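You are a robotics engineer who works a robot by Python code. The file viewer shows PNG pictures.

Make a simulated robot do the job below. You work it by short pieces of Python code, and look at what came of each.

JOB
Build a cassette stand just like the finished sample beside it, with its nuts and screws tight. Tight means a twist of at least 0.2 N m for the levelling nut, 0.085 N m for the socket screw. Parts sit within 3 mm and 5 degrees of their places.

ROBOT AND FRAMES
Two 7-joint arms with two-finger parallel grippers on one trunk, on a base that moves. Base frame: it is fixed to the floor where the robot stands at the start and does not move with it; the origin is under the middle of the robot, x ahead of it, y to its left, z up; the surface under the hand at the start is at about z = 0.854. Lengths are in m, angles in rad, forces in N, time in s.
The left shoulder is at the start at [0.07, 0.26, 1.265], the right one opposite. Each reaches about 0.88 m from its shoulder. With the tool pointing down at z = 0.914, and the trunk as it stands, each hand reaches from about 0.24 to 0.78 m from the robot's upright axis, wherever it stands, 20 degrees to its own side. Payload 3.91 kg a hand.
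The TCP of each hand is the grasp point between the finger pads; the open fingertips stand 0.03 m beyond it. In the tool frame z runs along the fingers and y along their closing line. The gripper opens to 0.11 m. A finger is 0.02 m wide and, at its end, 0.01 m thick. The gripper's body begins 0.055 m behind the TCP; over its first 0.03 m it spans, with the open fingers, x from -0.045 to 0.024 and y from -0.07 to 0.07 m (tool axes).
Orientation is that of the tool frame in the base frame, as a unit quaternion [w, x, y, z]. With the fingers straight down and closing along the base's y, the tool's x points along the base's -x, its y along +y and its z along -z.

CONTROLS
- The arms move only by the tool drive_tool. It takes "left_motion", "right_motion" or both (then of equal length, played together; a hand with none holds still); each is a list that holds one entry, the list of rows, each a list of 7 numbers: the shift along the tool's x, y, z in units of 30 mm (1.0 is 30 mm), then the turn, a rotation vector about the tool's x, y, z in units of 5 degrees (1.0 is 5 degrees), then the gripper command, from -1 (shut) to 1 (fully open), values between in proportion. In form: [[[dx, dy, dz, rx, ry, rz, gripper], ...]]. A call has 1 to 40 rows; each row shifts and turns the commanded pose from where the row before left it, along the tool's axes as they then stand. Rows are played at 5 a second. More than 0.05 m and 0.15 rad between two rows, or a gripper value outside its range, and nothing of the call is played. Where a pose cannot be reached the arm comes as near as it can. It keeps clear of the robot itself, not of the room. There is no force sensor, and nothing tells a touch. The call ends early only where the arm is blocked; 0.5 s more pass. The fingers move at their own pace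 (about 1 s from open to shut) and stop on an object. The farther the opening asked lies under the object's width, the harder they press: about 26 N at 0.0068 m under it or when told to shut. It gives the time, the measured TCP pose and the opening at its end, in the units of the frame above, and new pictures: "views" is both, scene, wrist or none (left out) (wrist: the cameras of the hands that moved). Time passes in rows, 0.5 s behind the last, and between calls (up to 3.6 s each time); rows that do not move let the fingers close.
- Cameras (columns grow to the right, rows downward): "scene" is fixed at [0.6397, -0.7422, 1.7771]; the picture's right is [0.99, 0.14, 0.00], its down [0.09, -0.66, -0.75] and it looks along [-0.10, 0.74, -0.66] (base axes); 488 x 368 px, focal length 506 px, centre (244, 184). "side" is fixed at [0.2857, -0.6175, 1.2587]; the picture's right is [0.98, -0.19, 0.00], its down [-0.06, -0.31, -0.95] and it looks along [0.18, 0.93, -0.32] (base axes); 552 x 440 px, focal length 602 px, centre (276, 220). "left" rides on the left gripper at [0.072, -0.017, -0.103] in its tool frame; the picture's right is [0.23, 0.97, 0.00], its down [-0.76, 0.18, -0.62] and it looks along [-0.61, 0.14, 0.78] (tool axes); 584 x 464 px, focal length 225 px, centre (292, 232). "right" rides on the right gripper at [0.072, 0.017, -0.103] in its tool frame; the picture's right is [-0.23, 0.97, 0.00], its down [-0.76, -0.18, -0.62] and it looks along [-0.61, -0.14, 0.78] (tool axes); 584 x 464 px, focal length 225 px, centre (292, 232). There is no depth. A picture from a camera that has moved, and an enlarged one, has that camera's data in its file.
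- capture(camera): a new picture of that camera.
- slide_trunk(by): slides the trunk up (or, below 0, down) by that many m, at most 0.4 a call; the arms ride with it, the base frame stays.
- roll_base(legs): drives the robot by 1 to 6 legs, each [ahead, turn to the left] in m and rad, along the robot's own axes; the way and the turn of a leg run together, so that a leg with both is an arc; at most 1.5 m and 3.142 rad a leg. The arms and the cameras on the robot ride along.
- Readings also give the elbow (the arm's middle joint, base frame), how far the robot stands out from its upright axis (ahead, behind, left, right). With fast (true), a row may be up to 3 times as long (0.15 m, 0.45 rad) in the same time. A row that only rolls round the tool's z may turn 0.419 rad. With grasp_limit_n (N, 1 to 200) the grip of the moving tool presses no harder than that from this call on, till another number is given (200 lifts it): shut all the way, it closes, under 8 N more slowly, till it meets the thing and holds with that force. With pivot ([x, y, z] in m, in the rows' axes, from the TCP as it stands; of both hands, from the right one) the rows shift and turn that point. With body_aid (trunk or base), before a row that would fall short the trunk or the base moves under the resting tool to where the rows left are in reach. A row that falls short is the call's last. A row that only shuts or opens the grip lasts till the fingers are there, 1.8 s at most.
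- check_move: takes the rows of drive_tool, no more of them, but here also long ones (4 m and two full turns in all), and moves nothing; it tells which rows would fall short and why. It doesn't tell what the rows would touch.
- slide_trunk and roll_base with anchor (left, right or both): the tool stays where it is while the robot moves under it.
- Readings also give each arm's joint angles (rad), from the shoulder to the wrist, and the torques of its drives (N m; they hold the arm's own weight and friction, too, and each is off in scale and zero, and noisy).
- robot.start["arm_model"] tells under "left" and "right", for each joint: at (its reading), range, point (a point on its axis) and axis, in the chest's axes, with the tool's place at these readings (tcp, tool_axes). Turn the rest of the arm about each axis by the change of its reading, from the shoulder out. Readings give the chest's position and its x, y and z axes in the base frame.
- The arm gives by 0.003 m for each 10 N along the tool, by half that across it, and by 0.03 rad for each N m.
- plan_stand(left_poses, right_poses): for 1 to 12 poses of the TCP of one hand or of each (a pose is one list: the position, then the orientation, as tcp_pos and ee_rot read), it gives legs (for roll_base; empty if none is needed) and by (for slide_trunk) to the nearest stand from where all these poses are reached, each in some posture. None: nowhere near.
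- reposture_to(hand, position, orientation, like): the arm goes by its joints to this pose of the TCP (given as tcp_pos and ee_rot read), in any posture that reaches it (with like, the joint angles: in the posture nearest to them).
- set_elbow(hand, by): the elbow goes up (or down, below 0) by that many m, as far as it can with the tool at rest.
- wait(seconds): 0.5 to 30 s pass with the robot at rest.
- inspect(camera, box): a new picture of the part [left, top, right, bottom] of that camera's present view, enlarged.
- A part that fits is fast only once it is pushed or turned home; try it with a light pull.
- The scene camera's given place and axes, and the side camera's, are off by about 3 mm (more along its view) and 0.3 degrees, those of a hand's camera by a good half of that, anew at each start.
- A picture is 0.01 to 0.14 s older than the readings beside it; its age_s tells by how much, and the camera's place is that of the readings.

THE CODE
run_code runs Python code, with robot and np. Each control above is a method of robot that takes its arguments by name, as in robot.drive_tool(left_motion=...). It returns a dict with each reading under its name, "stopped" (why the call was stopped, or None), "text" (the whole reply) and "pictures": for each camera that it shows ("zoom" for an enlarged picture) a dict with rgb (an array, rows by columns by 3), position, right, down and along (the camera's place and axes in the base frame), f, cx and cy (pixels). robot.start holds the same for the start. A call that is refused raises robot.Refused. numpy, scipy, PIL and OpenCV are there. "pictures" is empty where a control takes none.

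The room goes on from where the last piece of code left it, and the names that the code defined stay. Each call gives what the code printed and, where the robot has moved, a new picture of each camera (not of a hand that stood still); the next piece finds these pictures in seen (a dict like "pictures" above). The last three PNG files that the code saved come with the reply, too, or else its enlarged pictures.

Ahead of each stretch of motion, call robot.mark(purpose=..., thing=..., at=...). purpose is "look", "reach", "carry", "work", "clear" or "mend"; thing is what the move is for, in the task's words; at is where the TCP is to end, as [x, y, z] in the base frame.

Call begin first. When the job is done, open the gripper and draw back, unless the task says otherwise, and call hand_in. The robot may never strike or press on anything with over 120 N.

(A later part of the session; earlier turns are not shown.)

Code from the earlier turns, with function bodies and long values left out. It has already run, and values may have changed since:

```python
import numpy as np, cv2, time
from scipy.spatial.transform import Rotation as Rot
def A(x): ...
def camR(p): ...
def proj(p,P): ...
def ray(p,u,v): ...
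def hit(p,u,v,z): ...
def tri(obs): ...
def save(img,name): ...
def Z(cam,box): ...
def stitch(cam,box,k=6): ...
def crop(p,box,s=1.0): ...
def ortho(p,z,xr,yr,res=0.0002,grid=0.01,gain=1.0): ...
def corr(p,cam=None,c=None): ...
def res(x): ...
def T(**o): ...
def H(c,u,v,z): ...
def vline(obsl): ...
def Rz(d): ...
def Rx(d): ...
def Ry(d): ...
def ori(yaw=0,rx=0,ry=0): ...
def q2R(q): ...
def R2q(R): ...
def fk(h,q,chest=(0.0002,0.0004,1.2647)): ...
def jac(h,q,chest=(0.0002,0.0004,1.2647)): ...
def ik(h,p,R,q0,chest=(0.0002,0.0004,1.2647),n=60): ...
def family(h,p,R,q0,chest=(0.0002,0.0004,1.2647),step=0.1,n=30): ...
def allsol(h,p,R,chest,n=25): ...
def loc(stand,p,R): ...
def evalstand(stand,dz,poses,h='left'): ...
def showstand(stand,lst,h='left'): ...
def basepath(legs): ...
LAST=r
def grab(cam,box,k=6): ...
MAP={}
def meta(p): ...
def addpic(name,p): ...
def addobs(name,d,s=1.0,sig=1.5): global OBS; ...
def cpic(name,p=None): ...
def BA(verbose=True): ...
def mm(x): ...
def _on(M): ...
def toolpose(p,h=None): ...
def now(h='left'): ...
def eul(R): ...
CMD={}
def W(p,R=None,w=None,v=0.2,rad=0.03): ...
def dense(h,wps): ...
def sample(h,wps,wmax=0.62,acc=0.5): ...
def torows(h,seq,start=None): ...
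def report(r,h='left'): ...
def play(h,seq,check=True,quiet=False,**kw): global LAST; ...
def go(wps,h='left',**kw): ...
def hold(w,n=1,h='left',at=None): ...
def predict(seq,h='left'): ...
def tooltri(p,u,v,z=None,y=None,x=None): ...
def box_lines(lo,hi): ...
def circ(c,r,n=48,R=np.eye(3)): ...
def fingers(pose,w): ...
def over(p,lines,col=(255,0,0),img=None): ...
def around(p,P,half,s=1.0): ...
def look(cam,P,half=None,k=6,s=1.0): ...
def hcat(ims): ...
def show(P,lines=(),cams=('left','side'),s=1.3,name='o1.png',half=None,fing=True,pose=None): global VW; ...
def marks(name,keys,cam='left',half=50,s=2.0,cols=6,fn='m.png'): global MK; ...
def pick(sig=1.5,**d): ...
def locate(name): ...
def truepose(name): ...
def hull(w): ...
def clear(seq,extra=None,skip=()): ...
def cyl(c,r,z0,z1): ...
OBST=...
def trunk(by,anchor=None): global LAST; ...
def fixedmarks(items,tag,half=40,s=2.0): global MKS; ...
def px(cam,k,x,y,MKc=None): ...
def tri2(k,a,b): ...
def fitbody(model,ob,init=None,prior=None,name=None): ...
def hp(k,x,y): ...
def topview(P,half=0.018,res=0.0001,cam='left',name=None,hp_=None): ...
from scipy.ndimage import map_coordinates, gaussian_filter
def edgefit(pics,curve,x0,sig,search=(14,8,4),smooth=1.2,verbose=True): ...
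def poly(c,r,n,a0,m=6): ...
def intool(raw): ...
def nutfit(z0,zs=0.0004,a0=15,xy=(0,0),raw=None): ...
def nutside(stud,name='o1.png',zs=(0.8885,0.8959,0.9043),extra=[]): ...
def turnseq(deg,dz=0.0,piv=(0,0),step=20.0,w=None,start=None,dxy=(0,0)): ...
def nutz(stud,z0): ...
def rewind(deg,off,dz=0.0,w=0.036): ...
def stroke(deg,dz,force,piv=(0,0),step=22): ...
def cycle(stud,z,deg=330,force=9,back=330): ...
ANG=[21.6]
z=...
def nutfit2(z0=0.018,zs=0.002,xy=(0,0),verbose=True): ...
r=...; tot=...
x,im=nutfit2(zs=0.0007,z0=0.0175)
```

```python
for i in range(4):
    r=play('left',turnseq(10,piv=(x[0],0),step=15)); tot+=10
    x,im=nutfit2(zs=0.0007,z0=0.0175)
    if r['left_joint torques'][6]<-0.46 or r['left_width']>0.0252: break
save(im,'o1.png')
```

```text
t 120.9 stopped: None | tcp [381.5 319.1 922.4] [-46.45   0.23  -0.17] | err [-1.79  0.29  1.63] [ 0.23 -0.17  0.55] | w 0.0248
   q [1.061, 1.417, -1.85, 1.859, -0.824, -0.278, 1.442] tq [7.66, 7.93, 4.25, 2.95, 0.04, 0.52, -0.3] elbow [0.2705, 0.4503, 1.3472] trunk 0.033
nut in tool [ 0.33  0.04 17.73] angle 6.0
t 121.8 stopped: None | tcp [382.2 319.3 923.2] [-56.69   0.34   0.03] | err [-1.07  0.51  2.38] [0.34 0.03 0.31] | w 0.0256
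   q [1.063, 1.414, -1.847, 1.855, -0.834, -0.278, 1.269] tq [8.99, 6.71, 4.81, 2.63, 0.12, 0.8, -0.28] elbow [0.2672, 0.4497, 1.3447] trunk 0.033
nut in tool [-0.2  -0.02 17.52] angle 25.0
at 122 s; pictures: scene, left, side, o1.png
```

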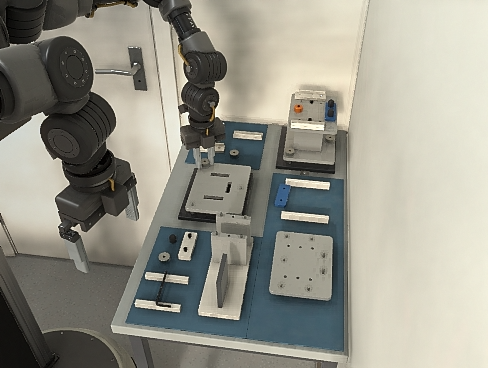

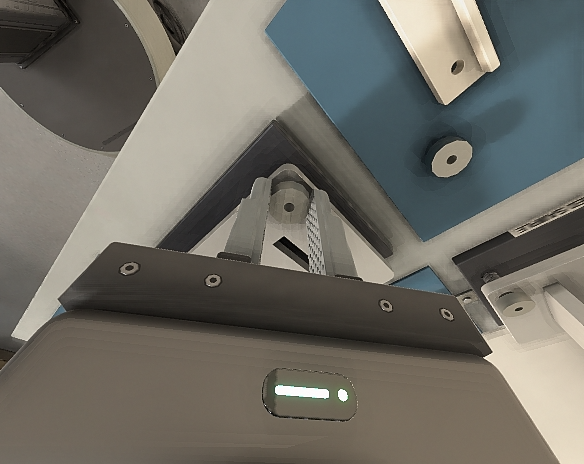

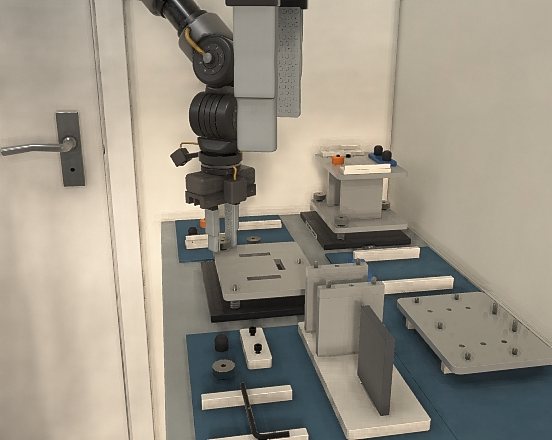

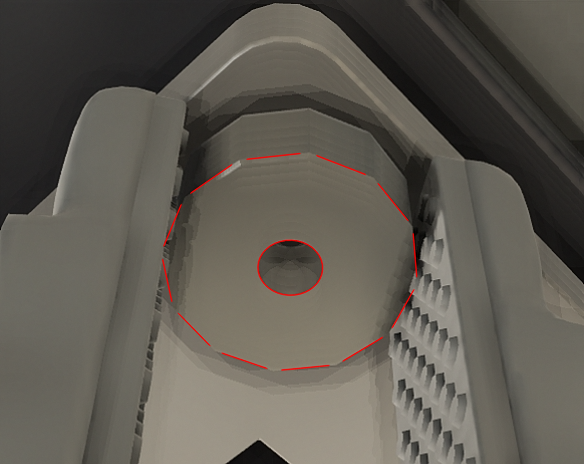

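```python
r=play('left',hold(0.0,1),grasp_limit_n=200); x,im=nutfit2(zs=0.0007,z0=0.0175)
for i in range(5):
    r=play('left',turnseq(12,piv=(x[0],0),step=15),quiet=True); tot+=12
    x,im=nutfit2(zs=0.0007,z0=0.0175,verbose=False)
    print(tot,'tq7',r['left_joint torques'][6],'w',r['left_width'],'angle %.1f'%x[3],'x',np.round(x[:2]*1000,2),'yaw lag',np.round(Rot.from_matrix(now()[1]@CMD['left'][1].T).as_rotvec(degrees=True)[2],2))
save(im,'o1.png')
```

```text
t 122.3 stopped: None | tcp [381.4 319.7 921.3] [-56.69   0.24  -0.03] | err [-1.86  0.94  0.52] [ 0.24 -0.03  0.31] | w 0.0259
   q [1.061, 1.415, -1.847, 1.855, -0.831, -0.276, 1.265] tq [8.79, 6.98, 5.09, 2.64, 0.39, 0.94, -0.19] elbow [0.2701, 0.4474, 1.349] trunk 0.033
nut in tool [-0.25 -0.02 17.58] angle 25.0
102 tq7 -0.2 w 0.0261 angle 14.0 x [1.   0.02] yaw lag 0.48
114 tq7 -0.1 w 0.025 angle 0.9 x [0.36 0.01] yaw lag -0.17
126 tq7 -0.39 w 0.0244 angle 21.2 x [0.77 0.04] yaw lag 0.76
138 tq7 -0.44 w 0.0249 angle 15.4 x [ 1.25 -0.01] yaw lag 0.5
150 tq7 -0.29 w 0.0259 angle 4.5 x [1.89 0.01] yaw lag 0.18
at 126 s; pictures: scene, left, side, o1.png
```

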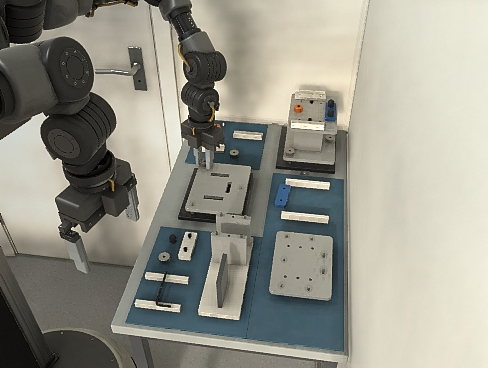

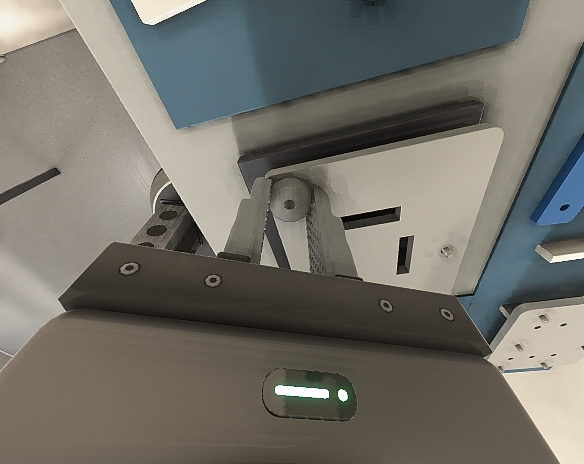

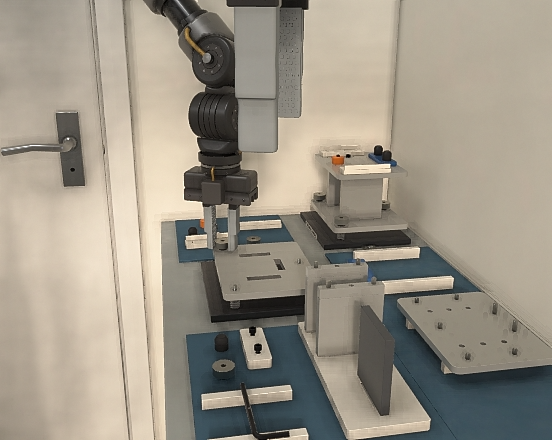

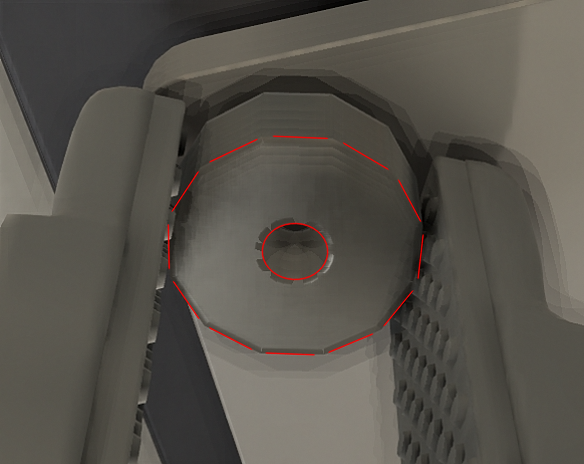

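```python
p0,R0_=CMD['left']
robot.mark(purpose='clear',thing='levelling nut',at=list(p0+A([0,0,0.03])))
play('left',hold(0.037,1),quiet=True)
OBST.pop('nutA'); OBST['studL']=cyl(MAP['studL'],.014,.88,.904)
t=MAP['nutA'][:2]+A([0.0018,0.0003])
robot.mark(purpose='reach',thing='levelling nut',at=[*t,0.8855])
seq=sample('left',[W([*p0[:2],0.938],R0_,v=0.1,rad=0.001),W([*p0[:2],0.955],rad=0.014),W([*t,0.945],ori(19),rad=0.02),W([*t,0.8845],v=0.08)],wmax=1.4)
predict(seq); clear(seq[2:]); r=play('left',seq,fast=True)
x,im=nutfit2(zs=0.001,z0=0.018); save(im,'o1.png')
```

```text
rows 15 max elbow y 0.459 max ik err 0.0000 end q [ 0.99  1.32 -1.85  1.32 -0.72  0.05  2.28] end elbow [0.291 0.432 1.324]
clearance mm: {'table': (np.float64(2.3), 12), 'railN': (np.float64(15.2), 11), 'studL': (np.float64(16.8), 3)}
t 130.5 stopped: None | tcp [447.8 414.  886.3] [18.93  0.26  0.11] | err [-2.69 -1.24  1.76] [ 0.26  0.11 -0.07] | w 0.0369
   q [1.002, 1.328, -1.848, 1.346, -0.735, 0.035, 2.295] tq [10.31, 11.35, 4.42, -0.46, 0.07, -0.14, -0.01] elbow [0.2887, 0.4347, 1.3236] trunk 0.033
nut in tool [-0.6   0.03 17.66] angle 22.6
at 131 s; pictures: scene, left, side, o1.png
```

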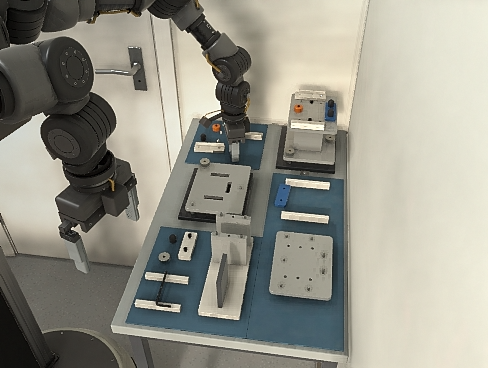

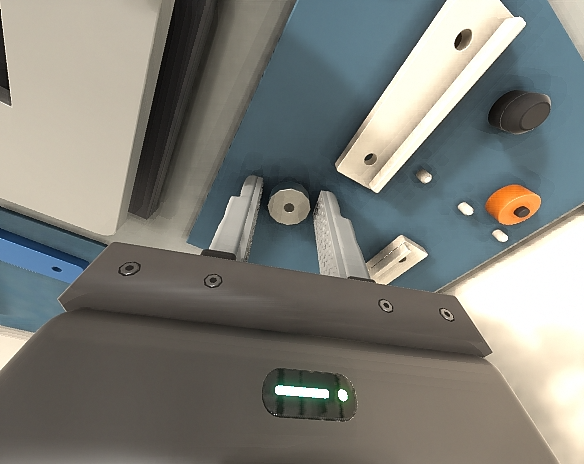

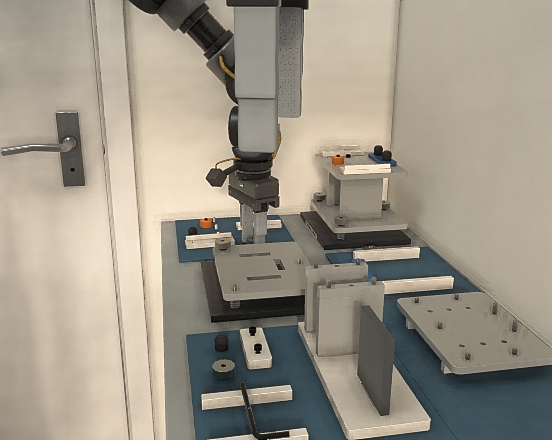

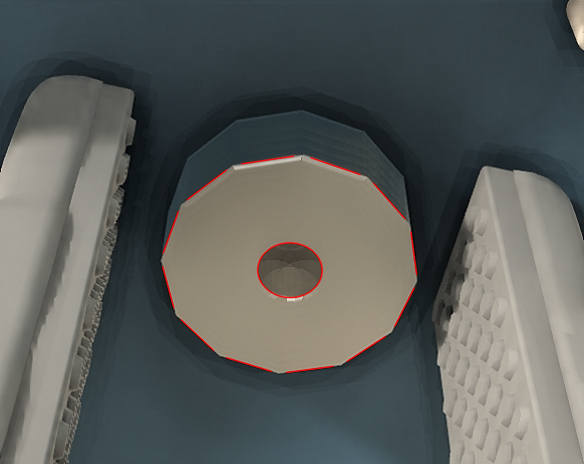

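```python
r=play('left',hold(0.0,1),grasp_limit_n=18)
assert 0.022<r['left_width']<0.029
p1=CMD['left'][0]
t=MAP['studF'][:2]+A([0.0008,0.0008])
robot.mark(purpose='carry',thing='levelling nut',at=[*t,0.926])
seq=sample('left',[W([*p1[:2],0.946],rad=0.025),W([*t,0.946],ori(30),rad=0.011),W([*t,0.932],v=0.05)])
predict(seq); clear(seq[1:]); r=play('left',seq)
x,im=nutfit2(zs=0.0007,z0=0.0177)
MAP['nL']=A([*MAP['studL'][:2],0.9036])
marks('L13m',['nL','studR','matLc','matFc','sNutR','railF1','railF2','W1','matRc'],half=70,s=1.3,cols=7)
```

```text
t 132.2 stopped: None | tcp [448.5 414.1 887.3] [19.04  0.28  0.07] | err [-1.99 -1.18  2.82] [0.28 0.07 0.04] | w 0.0243
   q [1.004, 1.328, -1.847, 1.342, -0.738, 0.038, 2.293] tq [10.0, 10.94, 4.44, -0.62, 0.08, -0.14, -0.06] elbow [0.2887, 0.4347, 1.3236] trunk 0.033
rows 9 max elbow y 0.449 max ik err 0.0000 end q [ 1.17  1.13 -1.73  1.59 -1.05 -0.18  2.86] end elbow [0.352 0.381 1.318]
clearance mm: {'studF': (np.float64(5.5), 7), 'plate': (np.float64(13.4), 7)}
t 134.5 stopped: None | tcp [491.6 237.3 933.8] [30.13 -0.05  0.06] | err [-2.47 -1.85  1.8 ] [-0.05  0.06  0.13] | w 0.0243
   q [1.164, 1.129, -1.726, 1.595, -1.049, -0.18, 2.866] tq [15.54, 6.04, 6.16, 0.85, 0.1, -0.14, -0.01] elbow [0.3518, 0.3805, 1.3179] trunk 0.033
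nut in tool [-0.21 -0.03 18.21] angle 22.9
at 135 s; pictures: scene, left, side, m.png
```

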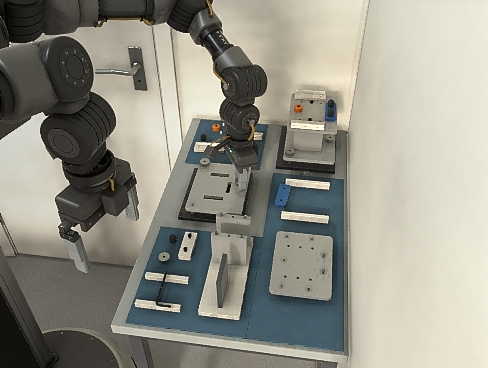

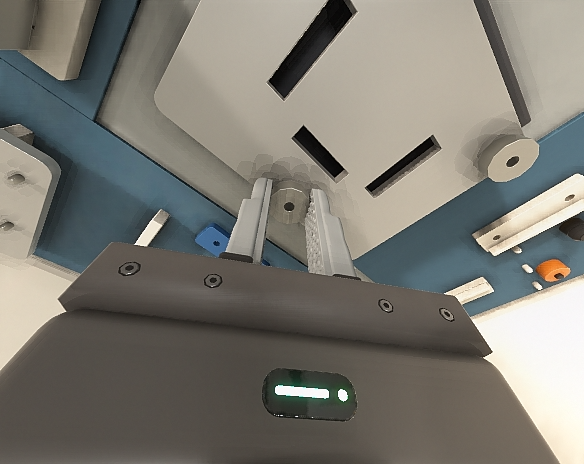

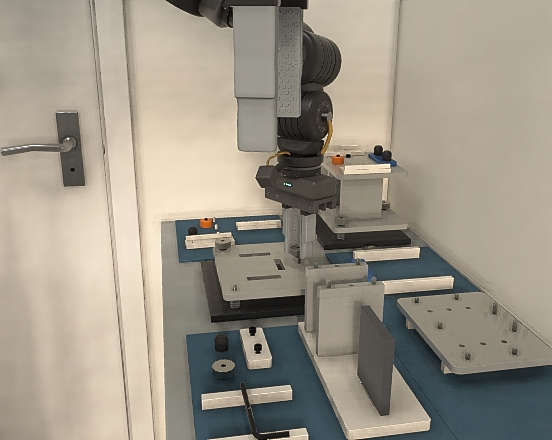

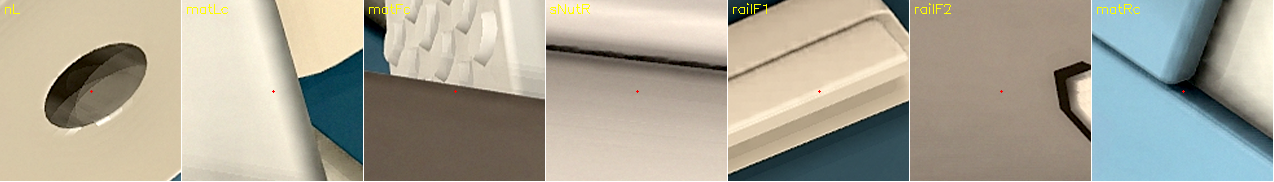

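```python
pick(nL=(95,86)); pick(matRc=(1183,82),sig=5)
marks('L13m',['railN1','railN2','orange'],half=70,s=1.3,cols=7)
d=nutside('studF')
```

```text
at 135 s; pictures: m.png, o1.png
```

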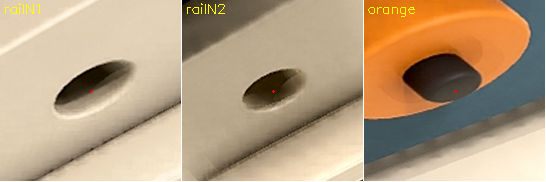

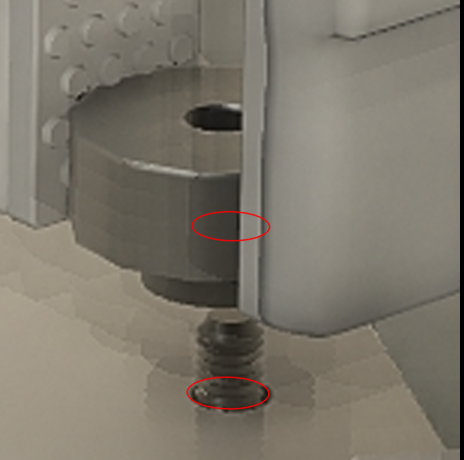

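```python
pick(railN1=(94,88),railN2=(274,90))
p,R=locate('L13m'); nt=p+R@x[:3]
print('true',mm(p),'nut top',mm(nt),'stud',mm(MAP['studF']),'side predicts',proj(d,nt),'(seen about 223,118)')
dd=MAP['studF']-nt; assert np.linalg.norm(dd[:2])<0.003
p0,R0_=CMD['left']; c=p0+A([dd[0],dd[1],0])*0.9; drop=nt[2]-0.9080; print(drop)
r=go([W(c-A([0,0,0.0025]),v=0.01,rad=0.0005),W(c-A([0,0,drop]),v=0.01)])
d=nutside('studF')
```

```text
L13m res [-0.1  0.1 -0.3  0.6 -0.1  0.2  0.4 -0.5] corr [-0.06  0.33  0.24] [-0.004  0.005 -0.018]
true [491.9 237.6 933.8] nut top [492.1 237.6 915.6] stud [493.2 238.4 895.9] side predicts [221.7783 109.6967] (seen about 223,118)
0.0076047291913490245
t 135.7 stopped: None | tcp [492.7 237.2 926.8] [30.12 -0.09  0.2 ] | err [-2.36 -2.6   2.44] [-0.09  0.2   0.12] | w 0.0244
   q [1.15, 1.121, -1.726, 1.571, -1.033, -0.175, 2.85] tq [14.54, 6.23, 5.91, 0.15, 0.16, -0.46, 0.0] elbow [0.3523, 0.378, 1.3141] trunk 0.033
at 136 s; pictures: scene, left, side, o1.png
```

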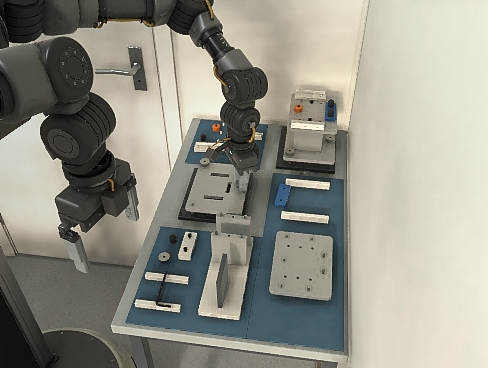

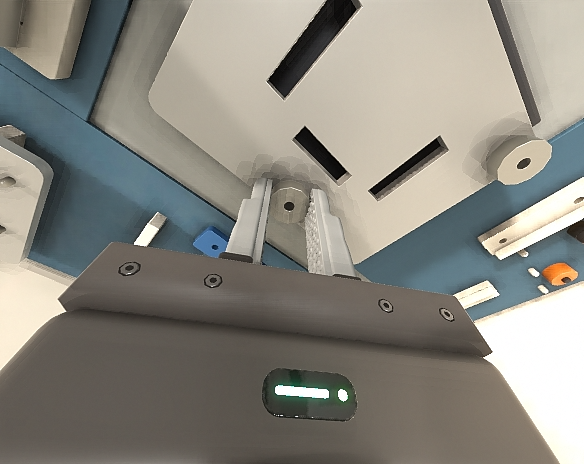

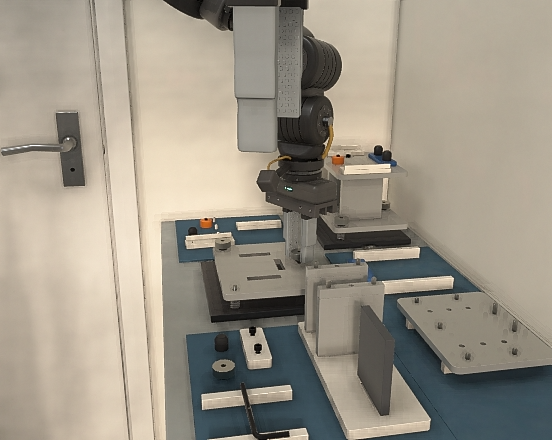

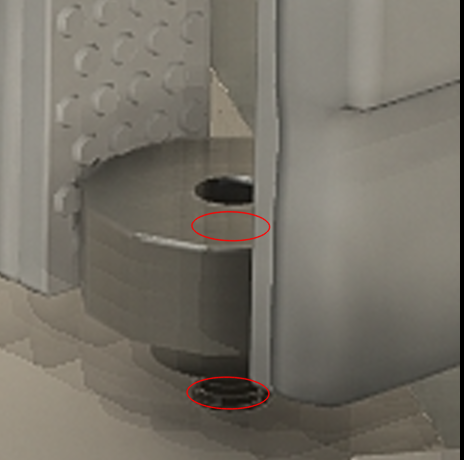

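```python
robot.mark(purpose='work',thing='levelling nut',at=list(CMD['left'][0]-A([0,0,0.004])))
r=play('left',turnseq(328,dz=-0.0012,piv=(x[0],0),step=20),fast=True)
z=nutz('studF',0.9068); print('z %.2f'%(z*1000))
def regrip(back,force):
    play('left',hold(0.036,1),quiet=True)
    x,_=nutfit2(zs=0.0007,z0=0.0178,verbose=False); assert np.linalg.norm(x[:2])<0.004
    rewind(back,0.6*x[:2],dz=float(np.clip(0.0178-x[2],-0.0005,0.0005)))
    x,_=nutfit2(zs=0.0007,z0=0.0178); assert np.linalg.norm(x[:2])<0.0028
    play('left',hold(0.0,1),grasp_limit_n=force,quiet=True)
    x,_=nutfit2(zs=0.0007,z0=0.0178,verbose=False); return x
def rundown(stud,z,zstop=0.9046):
    while z>zstop:
        x=regrip(315,200)
        r=play('left',turnseq(315,dz=-0.000875,piv=(x[0],0),step=23),fast=True)
        x2,im=nutfit2(zs=0.0007,z0=0.0178,verbose=False)
        z2=nutz(stud,z-0.000875); print('  z %.2f advance %.2f angle %.1f -> %.1f'%(z2*1000,(z-z2)*1000,x[3],x2[3]))
        assert 0.0006<z-z2<0.0012; z=z2
    return z
z=rundown('studF',z)
d=nutside('studF')
```

```text
t 139.7 stopped: None | tcp [493.5 237.2 926.4] [62.09  0.17 -0.1 ] | err [-1.66 -2.53  3.16] [ 0.17 -0.1   0.09] | w 0.0244
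   q [1.44, 1.066, -2.201, 1.606, -0.827, -0.091, -2.763] tq [15.24, 1.85, 4.02, -0.03, 0.13, -0.34, -0.12] elbow [0.3734, 0.3602, 1.353] trunk 0.033
z 906.66
nut in tool [-0.15  0.24 16.07] angle 7.7
t 148.3 stopped: None | tcp [494.5 238.  923. ] [62.07  0.12 -0.09] | err [-0.66 -1.72  0.16] [ 0.12 -0.09  0.07] | w 0.0243
   q [1.415, 1.061, -2.187, 1.592, -0.82, -0.091, -2.772] tq [17.29, 3.02, 5.68, -0.27, 0.18, -0.28, -0.11] elbow [0.3758, 0.3595, 1.3501] trunk 0.033
  z 905.80 advance 0.86 angle 7.5 -> 7.7
nut in tool [ 0.12 -0.13 16.12] angle 22.9
t 156.8 stopped: None | tcp [493.5 237.7 922.7] [61.89 -0.01 -0.08] | err [-1.2  -2.3   0.27] [-0.01 -0.08 -0.11] | w 0.0239
   q [1.408, 1.068, -2.169, 1.592, -0.829, -0.091, -2.779] tq [16.79, 2.42, 4.97, 0.38, -0.03, -0.18, -0.03] elbow [0.3721, 0.3633, 1.3489] trunk 0.033
  z 904.93 advance 0.87 angle 22.9 -> 23.0
nut in tool [-0.16 -0.41 15.87] angle 8.0
t 165.3 stopped: None | tcp [494.9 238.2 920.1] [62.15  0.19  0.04] | err [ 0.5  -1.53 -1.94] [0.19 0.04 0.15] | w 0.0242
   q [1.408, 1.061, -2.18, 1.587, -0.82, -0.091, -2.773] tq [16.31, 3.46, 4.28, 0.09, -0.13, -0.12, -0.12] elbow [0.3756, 0.3588, 1.3502] trunk 0.033
  z 904.06 advance 0.87 angle 8.1 -> 7.8
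at 165 s; pictures: scene, left, side, o1.png
```

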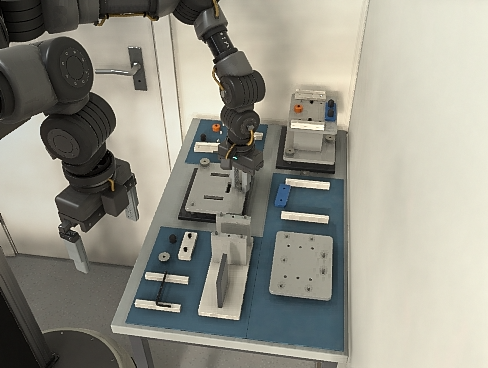

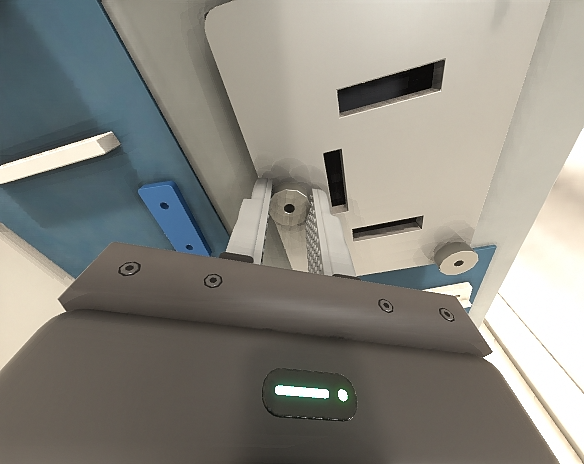

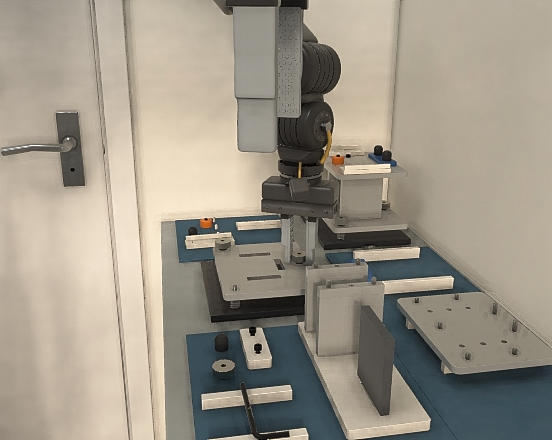

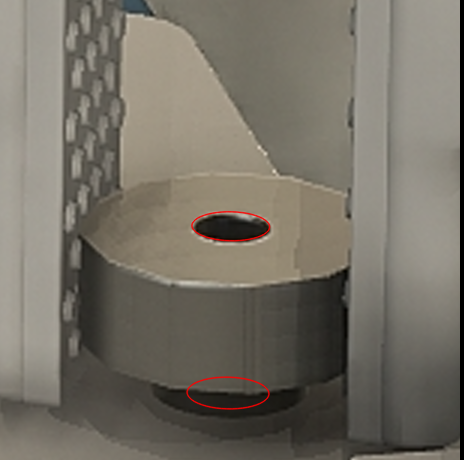

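```python
def tighten(stud,z,back=315):
    x=regrip(back,200); tot=max(30,min(back-60,(z-0.90355)*360000-15))
    r=play('left',turnseq(tot,dz=-0.0002,piv=(x[0],0),step=23),fast=True); a=x[3]; slip=0; peak=0
    while True:
        y,im=nutfit2(zs=0.0007,z0=0.0172,verbose=False); da=(a-y[3]+8)%30-8; slip+=da; a=y[3]
        tq=-0.063-r['left_joint torques'][6]; peak=max(peak,tq)
        print('turned',round(tot),'net torque %.2f'%tq,'w',r['left_width'],'slip %.1f'%slip)
        if (slip>5 and peak>0.27) or tot>back-10: break
        r=play('left',turnseq(14,piv=(x[0],0),step=15),quiet=True); tot+=14
    return im
im=tighten('studF',z)
d=nutside('studF',extra=[im])
```

```text
nut in tool [ 0.3  -1.22 16.11] angle 22.5
t 172.5 stopped: None | tcp [495.2 239.2 920.3] [-153.03   -0.06   -0.09] | err [ 1.8   0.11 -2.1 ] [-0.06 -0.09 -0.05] | w 0.0242
   q [1.183, 1.112, -1.799, 1.571, -0.99, -0.171, -0.332] tq [14.63, 6.55, 4.56, 1.55, -0.46, 0.15, -0.21] elbow [0.3535, 0.3751, 1.3166] trunk 0.033
turned 170 net torque 0.15 w 0.0242 slip 0.8
turned 184 net torque 0.25 w 0.0242 slip 0.3
turned 198 net torque 0.45 w 0.0245 slip 1.9
turned 212 net torque 0.34 w 0.0254 slip 11.8
at 175 s; pictures: scene, left, side, o1.png
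```

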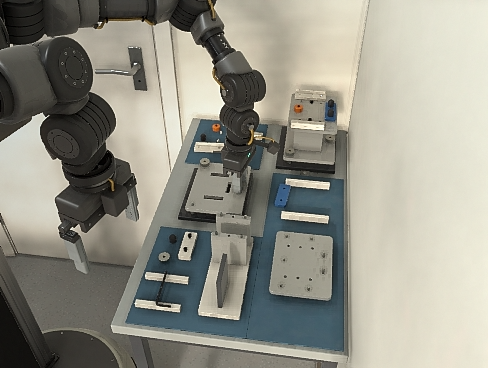

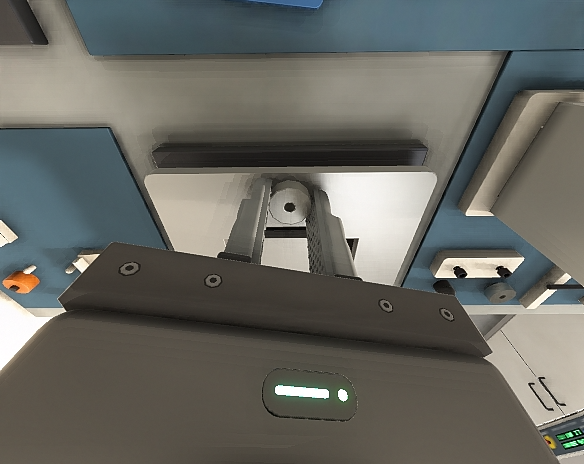

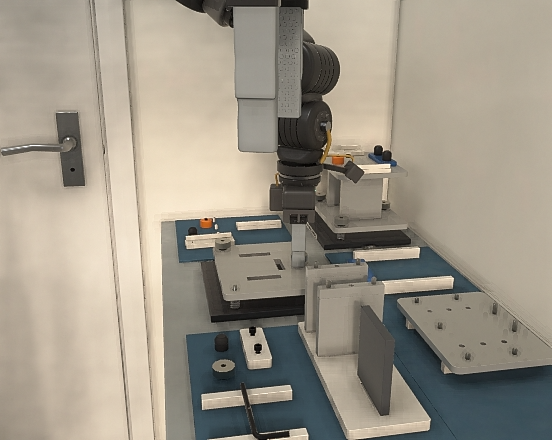

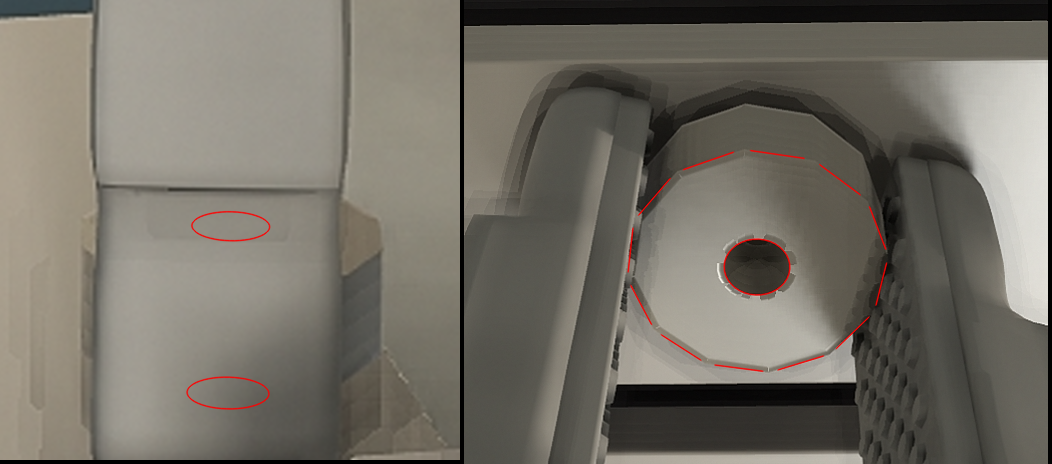

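```python
p0,R0_=CMD['left']; print(eul(R0_))
robot.mark(purpose='clear',thing='levelling nut',at=list(p0+A([0,0,0.03])))
play('left',hold(0.037,1),quiet=True)
OBST.pop('nutR'); OBST['studF']=cyl(MAP['studF'],.014,.88,.904); OBST['keybar']=([.315,-.06,.85],[.416,-.044,.873])
t=MAP['nutR'][:2]+A([0.0008,0.000])
robot.mark(purpose='reach',thing='levelling nut',at=[*t,0.8855])
seq=sample('left',[W([*p0[:2],0.938],R0_,v=0.1,rad=0.001),W([*p0[:2],0.962],rad=0.02),W([*t,0.955],ori(-27.7),rad=0.03),W([*t,0.8850],v=0.08)],wmax=1.4)
predict(seq); clear(seq[2:]); r=play('left',seq,fast=True)
x,im=nutfit2(zs=0.001,z0=0.018); save(im,'o1.png')
```

```text
[165.02   0.     0.  ]
rows 17 max elbow y 0.382 max ik err 0.0000 end q [ 1.04  0.61 -1.76  1.91 -1.23 -0.57  2.66] end elbow [0.405 0.217 1.223]
clearance mm: {'table': (np.float64(2.8), 14), 'screws': (np.float64(8.2), 13), 'keybar': (np.float64(11.4), 14), 'capR': (np.float64(22.1), 14), 'wall1': (np.float64(25.5), 5), 'studF': (np.float64(27.6), 0)}
t 179.4 stopped: None | tcp [345.7  -0.5 884.1] [-27.63  -0.01  -0.01] | err [-0.48  0.89 -0.89] [-0.01 -0.01  0.07] | w 0.037
   q [1.098, 0.597, -1.874, 1.911, -1.14, -0.553, 2.677] tq [18.2, 2.97, 5.11, 3.25, -0.09, -0.05, -0.01] elbow [0.4159, 0.2093, 1.2414] trunk 0.033
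nut in tool [-0.54  0.36 15.45] angle 22.7
at 179 s; pictures: scene, left, side, o1.png
```

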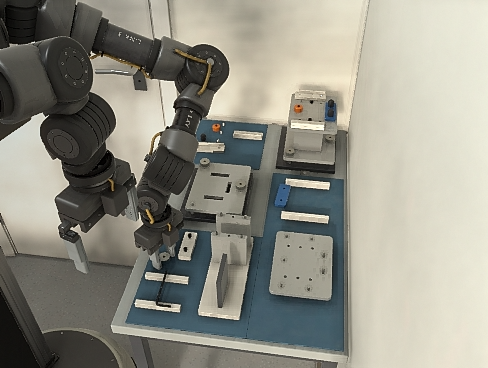

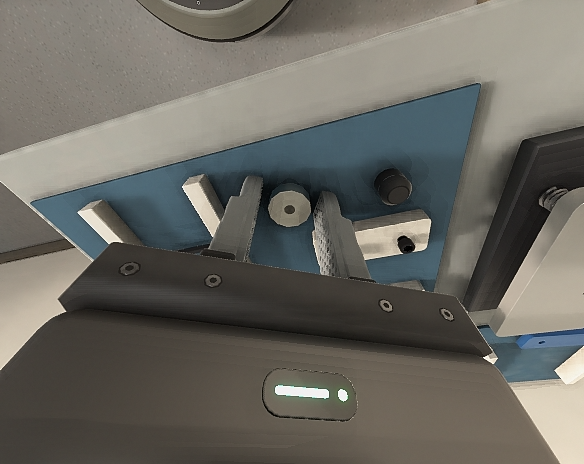

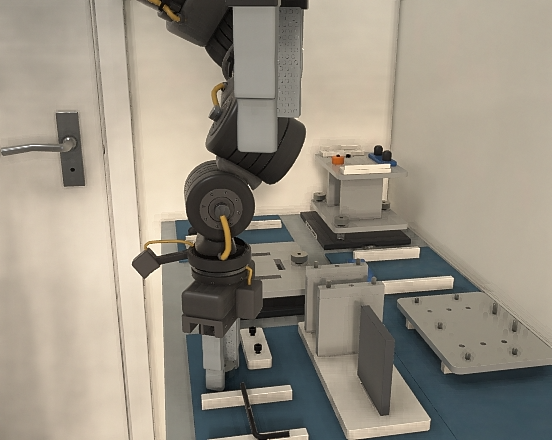

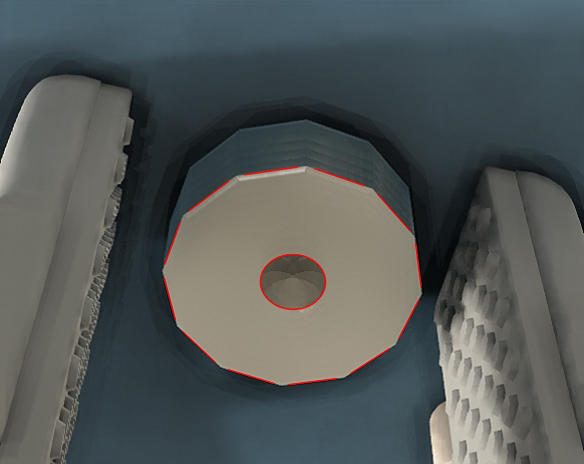

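```python
p0,R0_=CMD['left']; p1=p0+A([0.0003,0,0.0018])
r=play('left',[(p1,R0_,0.037)]+hold(0.0,1,at=(p1,R0_)),grasp_limit_n=18)
assert 0.022<r['left_width']<0.029
t=MAP['studR'][:2]+A([0.0008,0.0015])
robot.mark(purpose='carry',thing='levelling nut',at=[*t,0.926])
seq=sample('left',[W([*p1[:2],0.948],rad=0.025),W([*t,0.948],ori(4),rad=0.012),W([*t,0.933],v=0.05)])
predict(seq); clear(seq[1:]); r=play('left',seq)
x,im=nutfit2(zs=0.001,z0=0.0165)
MAP['nF']=A([*MAP['studF'][:2],0.9036])
marks('L14m',['nL','nF','scr1','scr2','capR','matRn','key5'],half=70,s=1.3,cols=7)
d=nutside('studR')
```

```text
t 180.5 stopped: None | tcp [345.8  -2.  885.3] [-27.68  -0.06  -0.02] | err [-0.68 -0.67 -1.46] [-0.06 -0.02  0.02] | w 0.0259
   q [1.1, 0.595, -1.873, 1.915, -1.145, -0.552, 2.684] tq [18.08, 2.08, 5.28, 3.4, -0.05, -0.12, -0.03] elbow [0.414, 0.2082, 1.2423] trunk 0.033
rows 9 max elbow y 0.375 max ik err 0.0000 end q [ 1.05  1.1  -1.68  2.03 -1.13 -0.46  2.82] end elbow [0.348 0.374 1.295]
clearance mm: {'studR': (np.float64(6.5), 7), 'plate': (np.float64(14.4), 7), 'screws': (np.float64(24.6), 0)}
t 182.7 stopped: None | tcp [380.1 160.6 929.5] [ 4.24  0.07 -0.14] | err [-1.39  0.18 -3.5 ] [ 0.07 -0.14  0.24] | w 0.0259
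   q [1.049, 1.094, -1.689, 2.032, -1.126, -0.466, 2.829] tq [13.86, 6.6, 5.43, 2.91, 0.09, -0.13, -0.02] elbow [0.3494, 0.3745, 1.2908] trunk 0.033
nut in tool [ 0.05 -0.   16.35] angle 23.4
at 183 s; pictures: scene, left, side, m.png, o1.png
```

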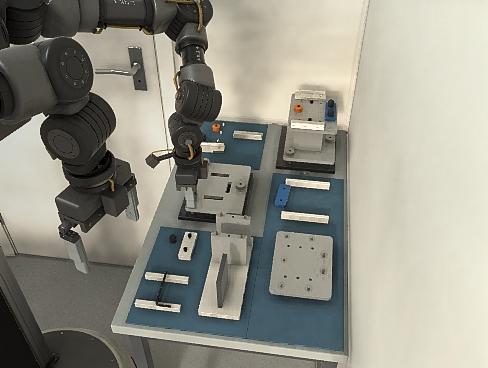

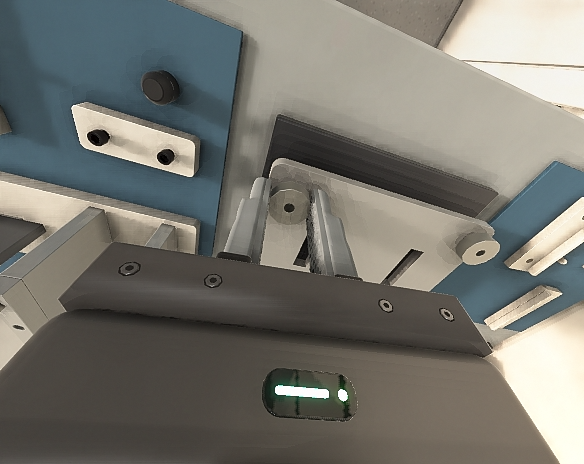

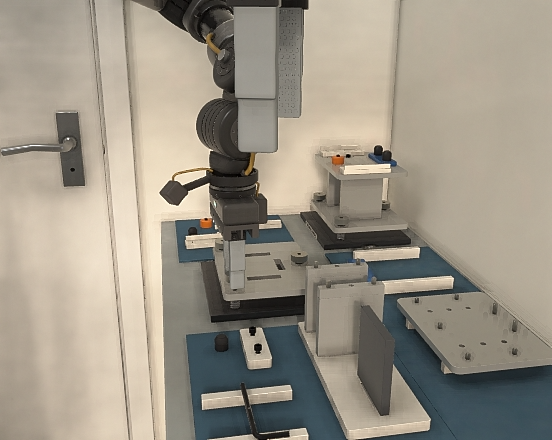

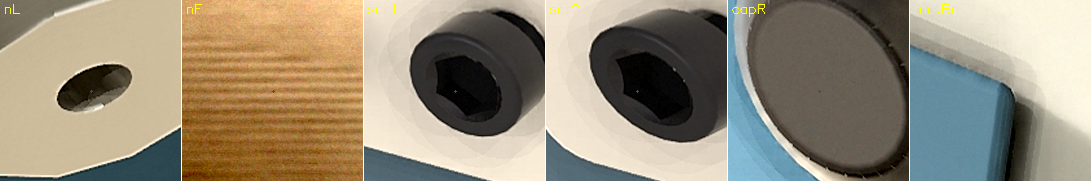

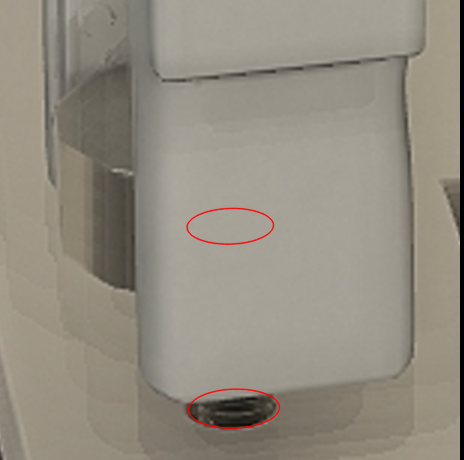

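```python
pick(nL=(94,87),scr1=(466,85),scr2=(649,88),capR=(828,80),sig=2); pick(matRn=(1003,85),sig=4)
p,R=locate('L14m'); nt=p+R@x[:3]
print('true',mm(p),'nut top',mm(nt),'stud',mm(MAP['studR']))
def sync(p=None,gain=0.6):
    """take the true place as the starting point of the next rows"""
    pc,Rc=CMD['left']
    if p is None: p=pc+gain*(0.7*now()[0]+0.3*A(LAST['left_tcp_pos'])-pc)
    CMD['left']=(A(p),Rc)
sync(p)
dd=MAP['studR']-nt; assert np.linalg.norm(dd[:2])<0.003
p0,R0_=CMD['left']; c=p0+A([dd[0],dd[1],0])*0.9; drop=nt[2]-0.9077; print(drop)
r=go([W(c-A([0,0,0.001]),v=0.008,rad=0.0003),W(c-A([0,0,drop]),v=0.01)])
x,im=nutfit2(zs=0.001,z0=0.0165)
d=nutside('studR',extra=[im])
```

```text
L14m res [ 0.4 -0.7 -1.  -0.1 -0.7 -1.3  0.4  1.9  1.3  0.1] corr [-0.52  0.58 -0.27] [-0.015 -0.023 -0.02 ]
true [380.6 160.1 930.1] nut top [380.6 160.1 913.7] stud [380.7 158.9 895.9]
0.006043613732500175
t 183.8 stopped: None | tcp [380.5 159.7 924.4] [ 4.33  0.11 -0.27] | err [-0.18  0.63  0.32] [ 0.11 -0.27  0.33] | w 0.0259
   q [1.037, 1.086, -1.691, 2.016, -1.112, -0.471, 2.819] tq [13.17, 6.69, 5.27, 2.86, 0.07, 0.12, -0.01] elbow [0.3479, 0.3705, 1.2892] trunk 0.033
nut in tool [-0.06  0.02 16.63] angle 22.5
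at 184 s; pictures: scene, left, side, o1.png
```

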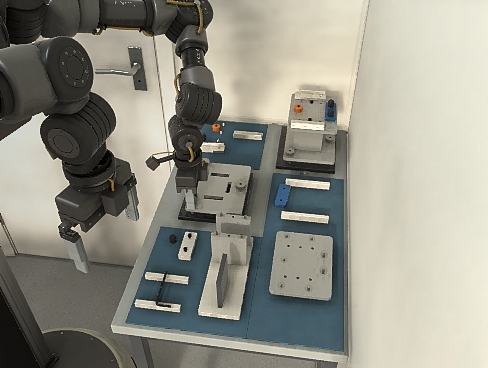

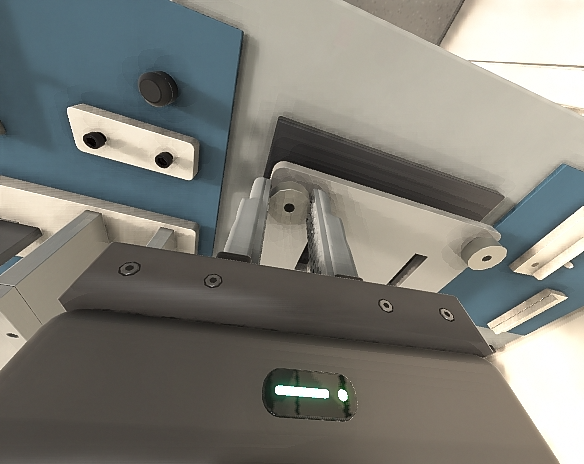

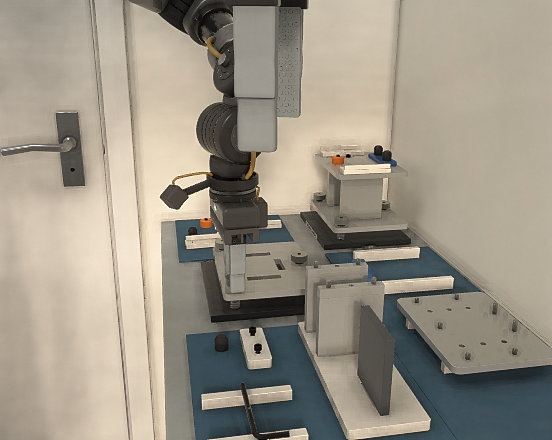

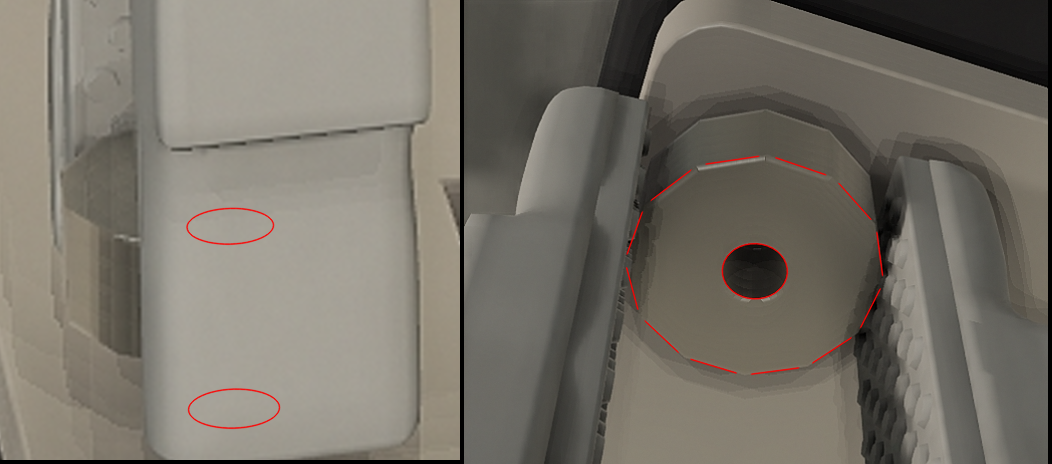

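```python
robot.mark(purpose='work',thing='levelling nut',at=list(CMD['left'][0]-A([0,0,0.004])))
r=play('left',turnseq(326,dz=-0.0012,piv=(x[0],0),step=20),fast=True)
play('left',hold(0.036,1),quiet=True)
z=nutz('studR',0.9067); print('z %.2f'%(z*1000))
x,im=nutfit2(zs=0.001,z0=0.0165)
d=nutside('studR',extra=[im])
```

```text
t 187.8 stopped: None | tcp [380.8 157.1 923.8] [37.95 -0.14 -0.2 ] | err [ 0.05 -1.9   0.97] [-0.14 -0.2  -0.05] | w 0.0258
   q [1.283, 1.044, -2.066, 2.023, -0.927, -0.44, -2.84] tq [12.45, 3.33, 3.68, 2.9, 0.0, 0.48, -0.08] elbow [0.3731, 0.3571, 1.3218] trunk 0.033
z 906.66
nut in tool [-0.69 -0.81 16.  ] angle 20.9
at 189 s; pictures: scene, left, side, o1.png
```

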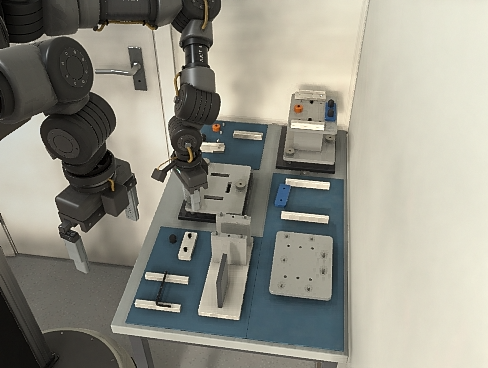

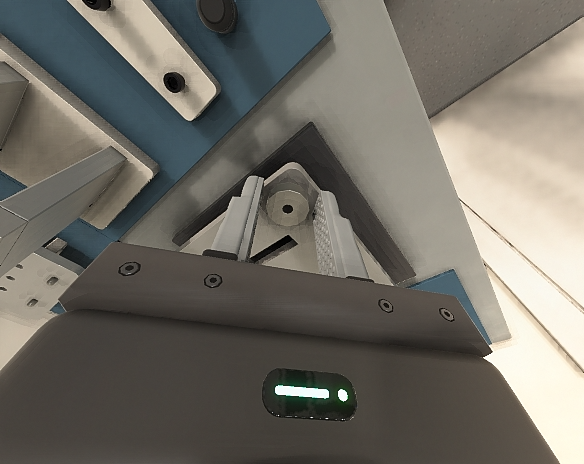

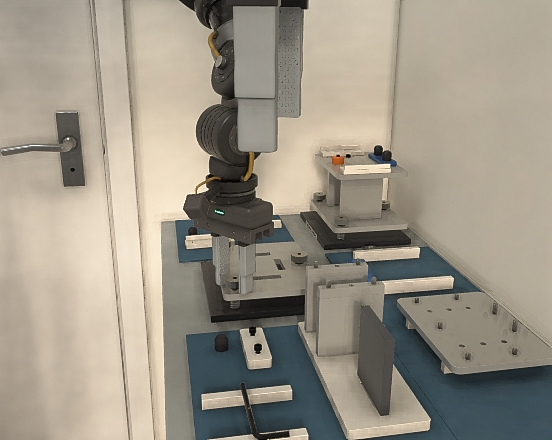

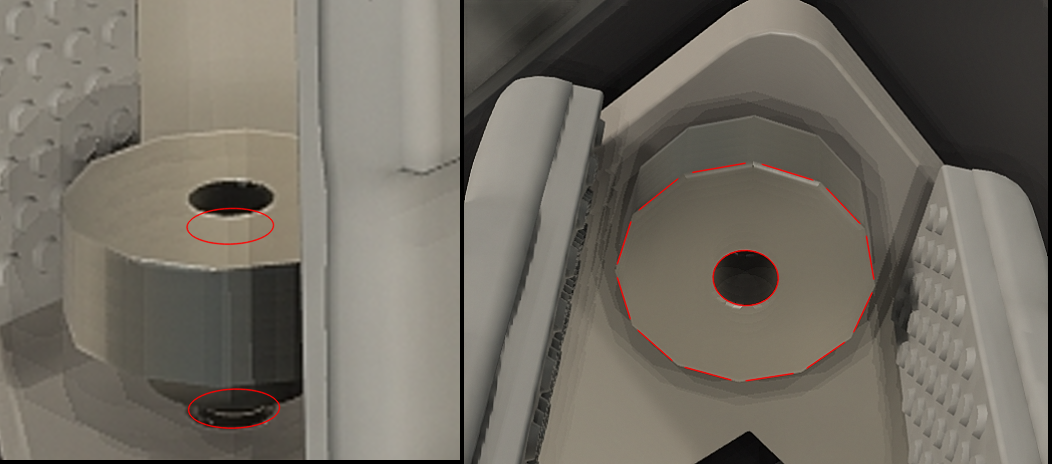

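```python
def regrip(back,force,opened=False):
    if not opened: play('left',hold(0.036,1),quiet=True)
    x,_=nutfit2(zs=0.0007,z0=0.017,verbose=False); assert np.linalg.norm(x[:2])<0.004
    rewind(back,0.6*x[:2],dz=float(np.clip(0.0175-x[2],-0.0005,0.0008)))
    x,_=nutfit2(zs=0.0007,z0=0.017); assert np.linalg.norm(x[:2])<0.0028
    play('left',hold(0.0,1),grasp_limit_n=force,quiet=True)
    x,_=nutfit2(zs=0.0007,z0=0.017,verbose=False); return x
for i in range(3):
    x=regrip(315,200,opened=True)
    r=play('left',turnseq(315,dz=-0.0008,piv=(x[0],0),step=23),fast=True)
    play('left',hold(0.036,1),quiet=True)
    z2=nutz('studR',z-0.000875); print('  z %.2f advance %.2f'%(z2*1000,(z-z2)*1000)); assert 0.0006<z-z2<0.0012; z=z2
_rg=regrip; regrip=lambda b,f:_rg(b,f,True)
im=tighten('studR',z); regrip=_rg
save(im,'o1.png')
```

```text
nut in tool [-0.73 -0.65 17.59] angle 5.5
t 196.3 stopped: None | tcp [380.7 158.  925. ] [37.84 -0.21 -0.16] | err [-0.79 -0.24  2.17] [-0.21 -0.16 -0.16] | w 0.0256
   q [1.286, 1.042, -2.073, 2.019, -0.922, -0.435, -2.845] tq [13.97, 3.99, 3.7, 1.32, -0.31, -0.28, -0.12] elbow [0.3747, 0.3557, 1.3259] trunk 0.033
  z 905.79 advance 0.87
nut in tool [-0.45  0.21 16.84] angle 20.5
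t 204.8 stopped: None | tcp [381.4 159.5 921.5] [37.94  0.02 -0.15] | err [-0.53  1.91 -0.78] [ 0.02 -0.15 -0.06] | w 0.0253
   q [1.283, 1.04, -2.068, 2.021, -0.929, -0.438, -2.84] tq [13.7, 3.28, 3.99, 3.29, -0.05, 0.5, -0.09] elbow [0.3762, 0.3525, 1.3235] trunk 0.033
  z 904.87 advance 0.92
nut in tool [ 0.77  0.38 18.55] angle 5.0
t 213.4 stopped: None | tcp [382.6 159.3 922.8] [37.99  0.04  0.06] | err [0.06 0.94 0.47] [ 0.04  0.06 -0.01] | w 0.0241
   q [1.29, 1.044, -2.072, 2.014, -0.925, -0.426, -2.848] tq [12.83, 2.56, 4.63, 4.56, 0.64, 0.88, -0.09] elbow [0.3722, 0.3542, 1.3245] trunk 0.033
  z 904.05 advance 0.81
nut in tool [ 0.58  0.18 17.35] angle 8.4
t 220.6 stopped: None | tcp [382.4 158.6 921.5] [-173.74   -0.19    0.1 ] | err [ 1.14  0.6  -0.97] [-0.19  0.1  -0.24] | w 0.0242
   q [1.162, 1.07, -1.887, 2.014, -1.012, -0.449, -0.279] tq [15.05, 6.98, 4.79, 2.19, -0.5, -0.41, -0.08] elbow [0.3601, 0.3621, 1.3033] trunk 0.033
turned 166 net torque 0.02 w 0.0242 slip 0.4
turned 180 net torque 0.08 w 0.0242 slip 0.3
turned 194 net torque 0.19 w 0.0242 slip -0.2
turned 208 net torque 0.34 w 0.0245 slip 1.7
turned 222 net torque 0.47 w 0.0246 slip 5.0
at 224 s; pictures: scene, left, side, o1.png
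```

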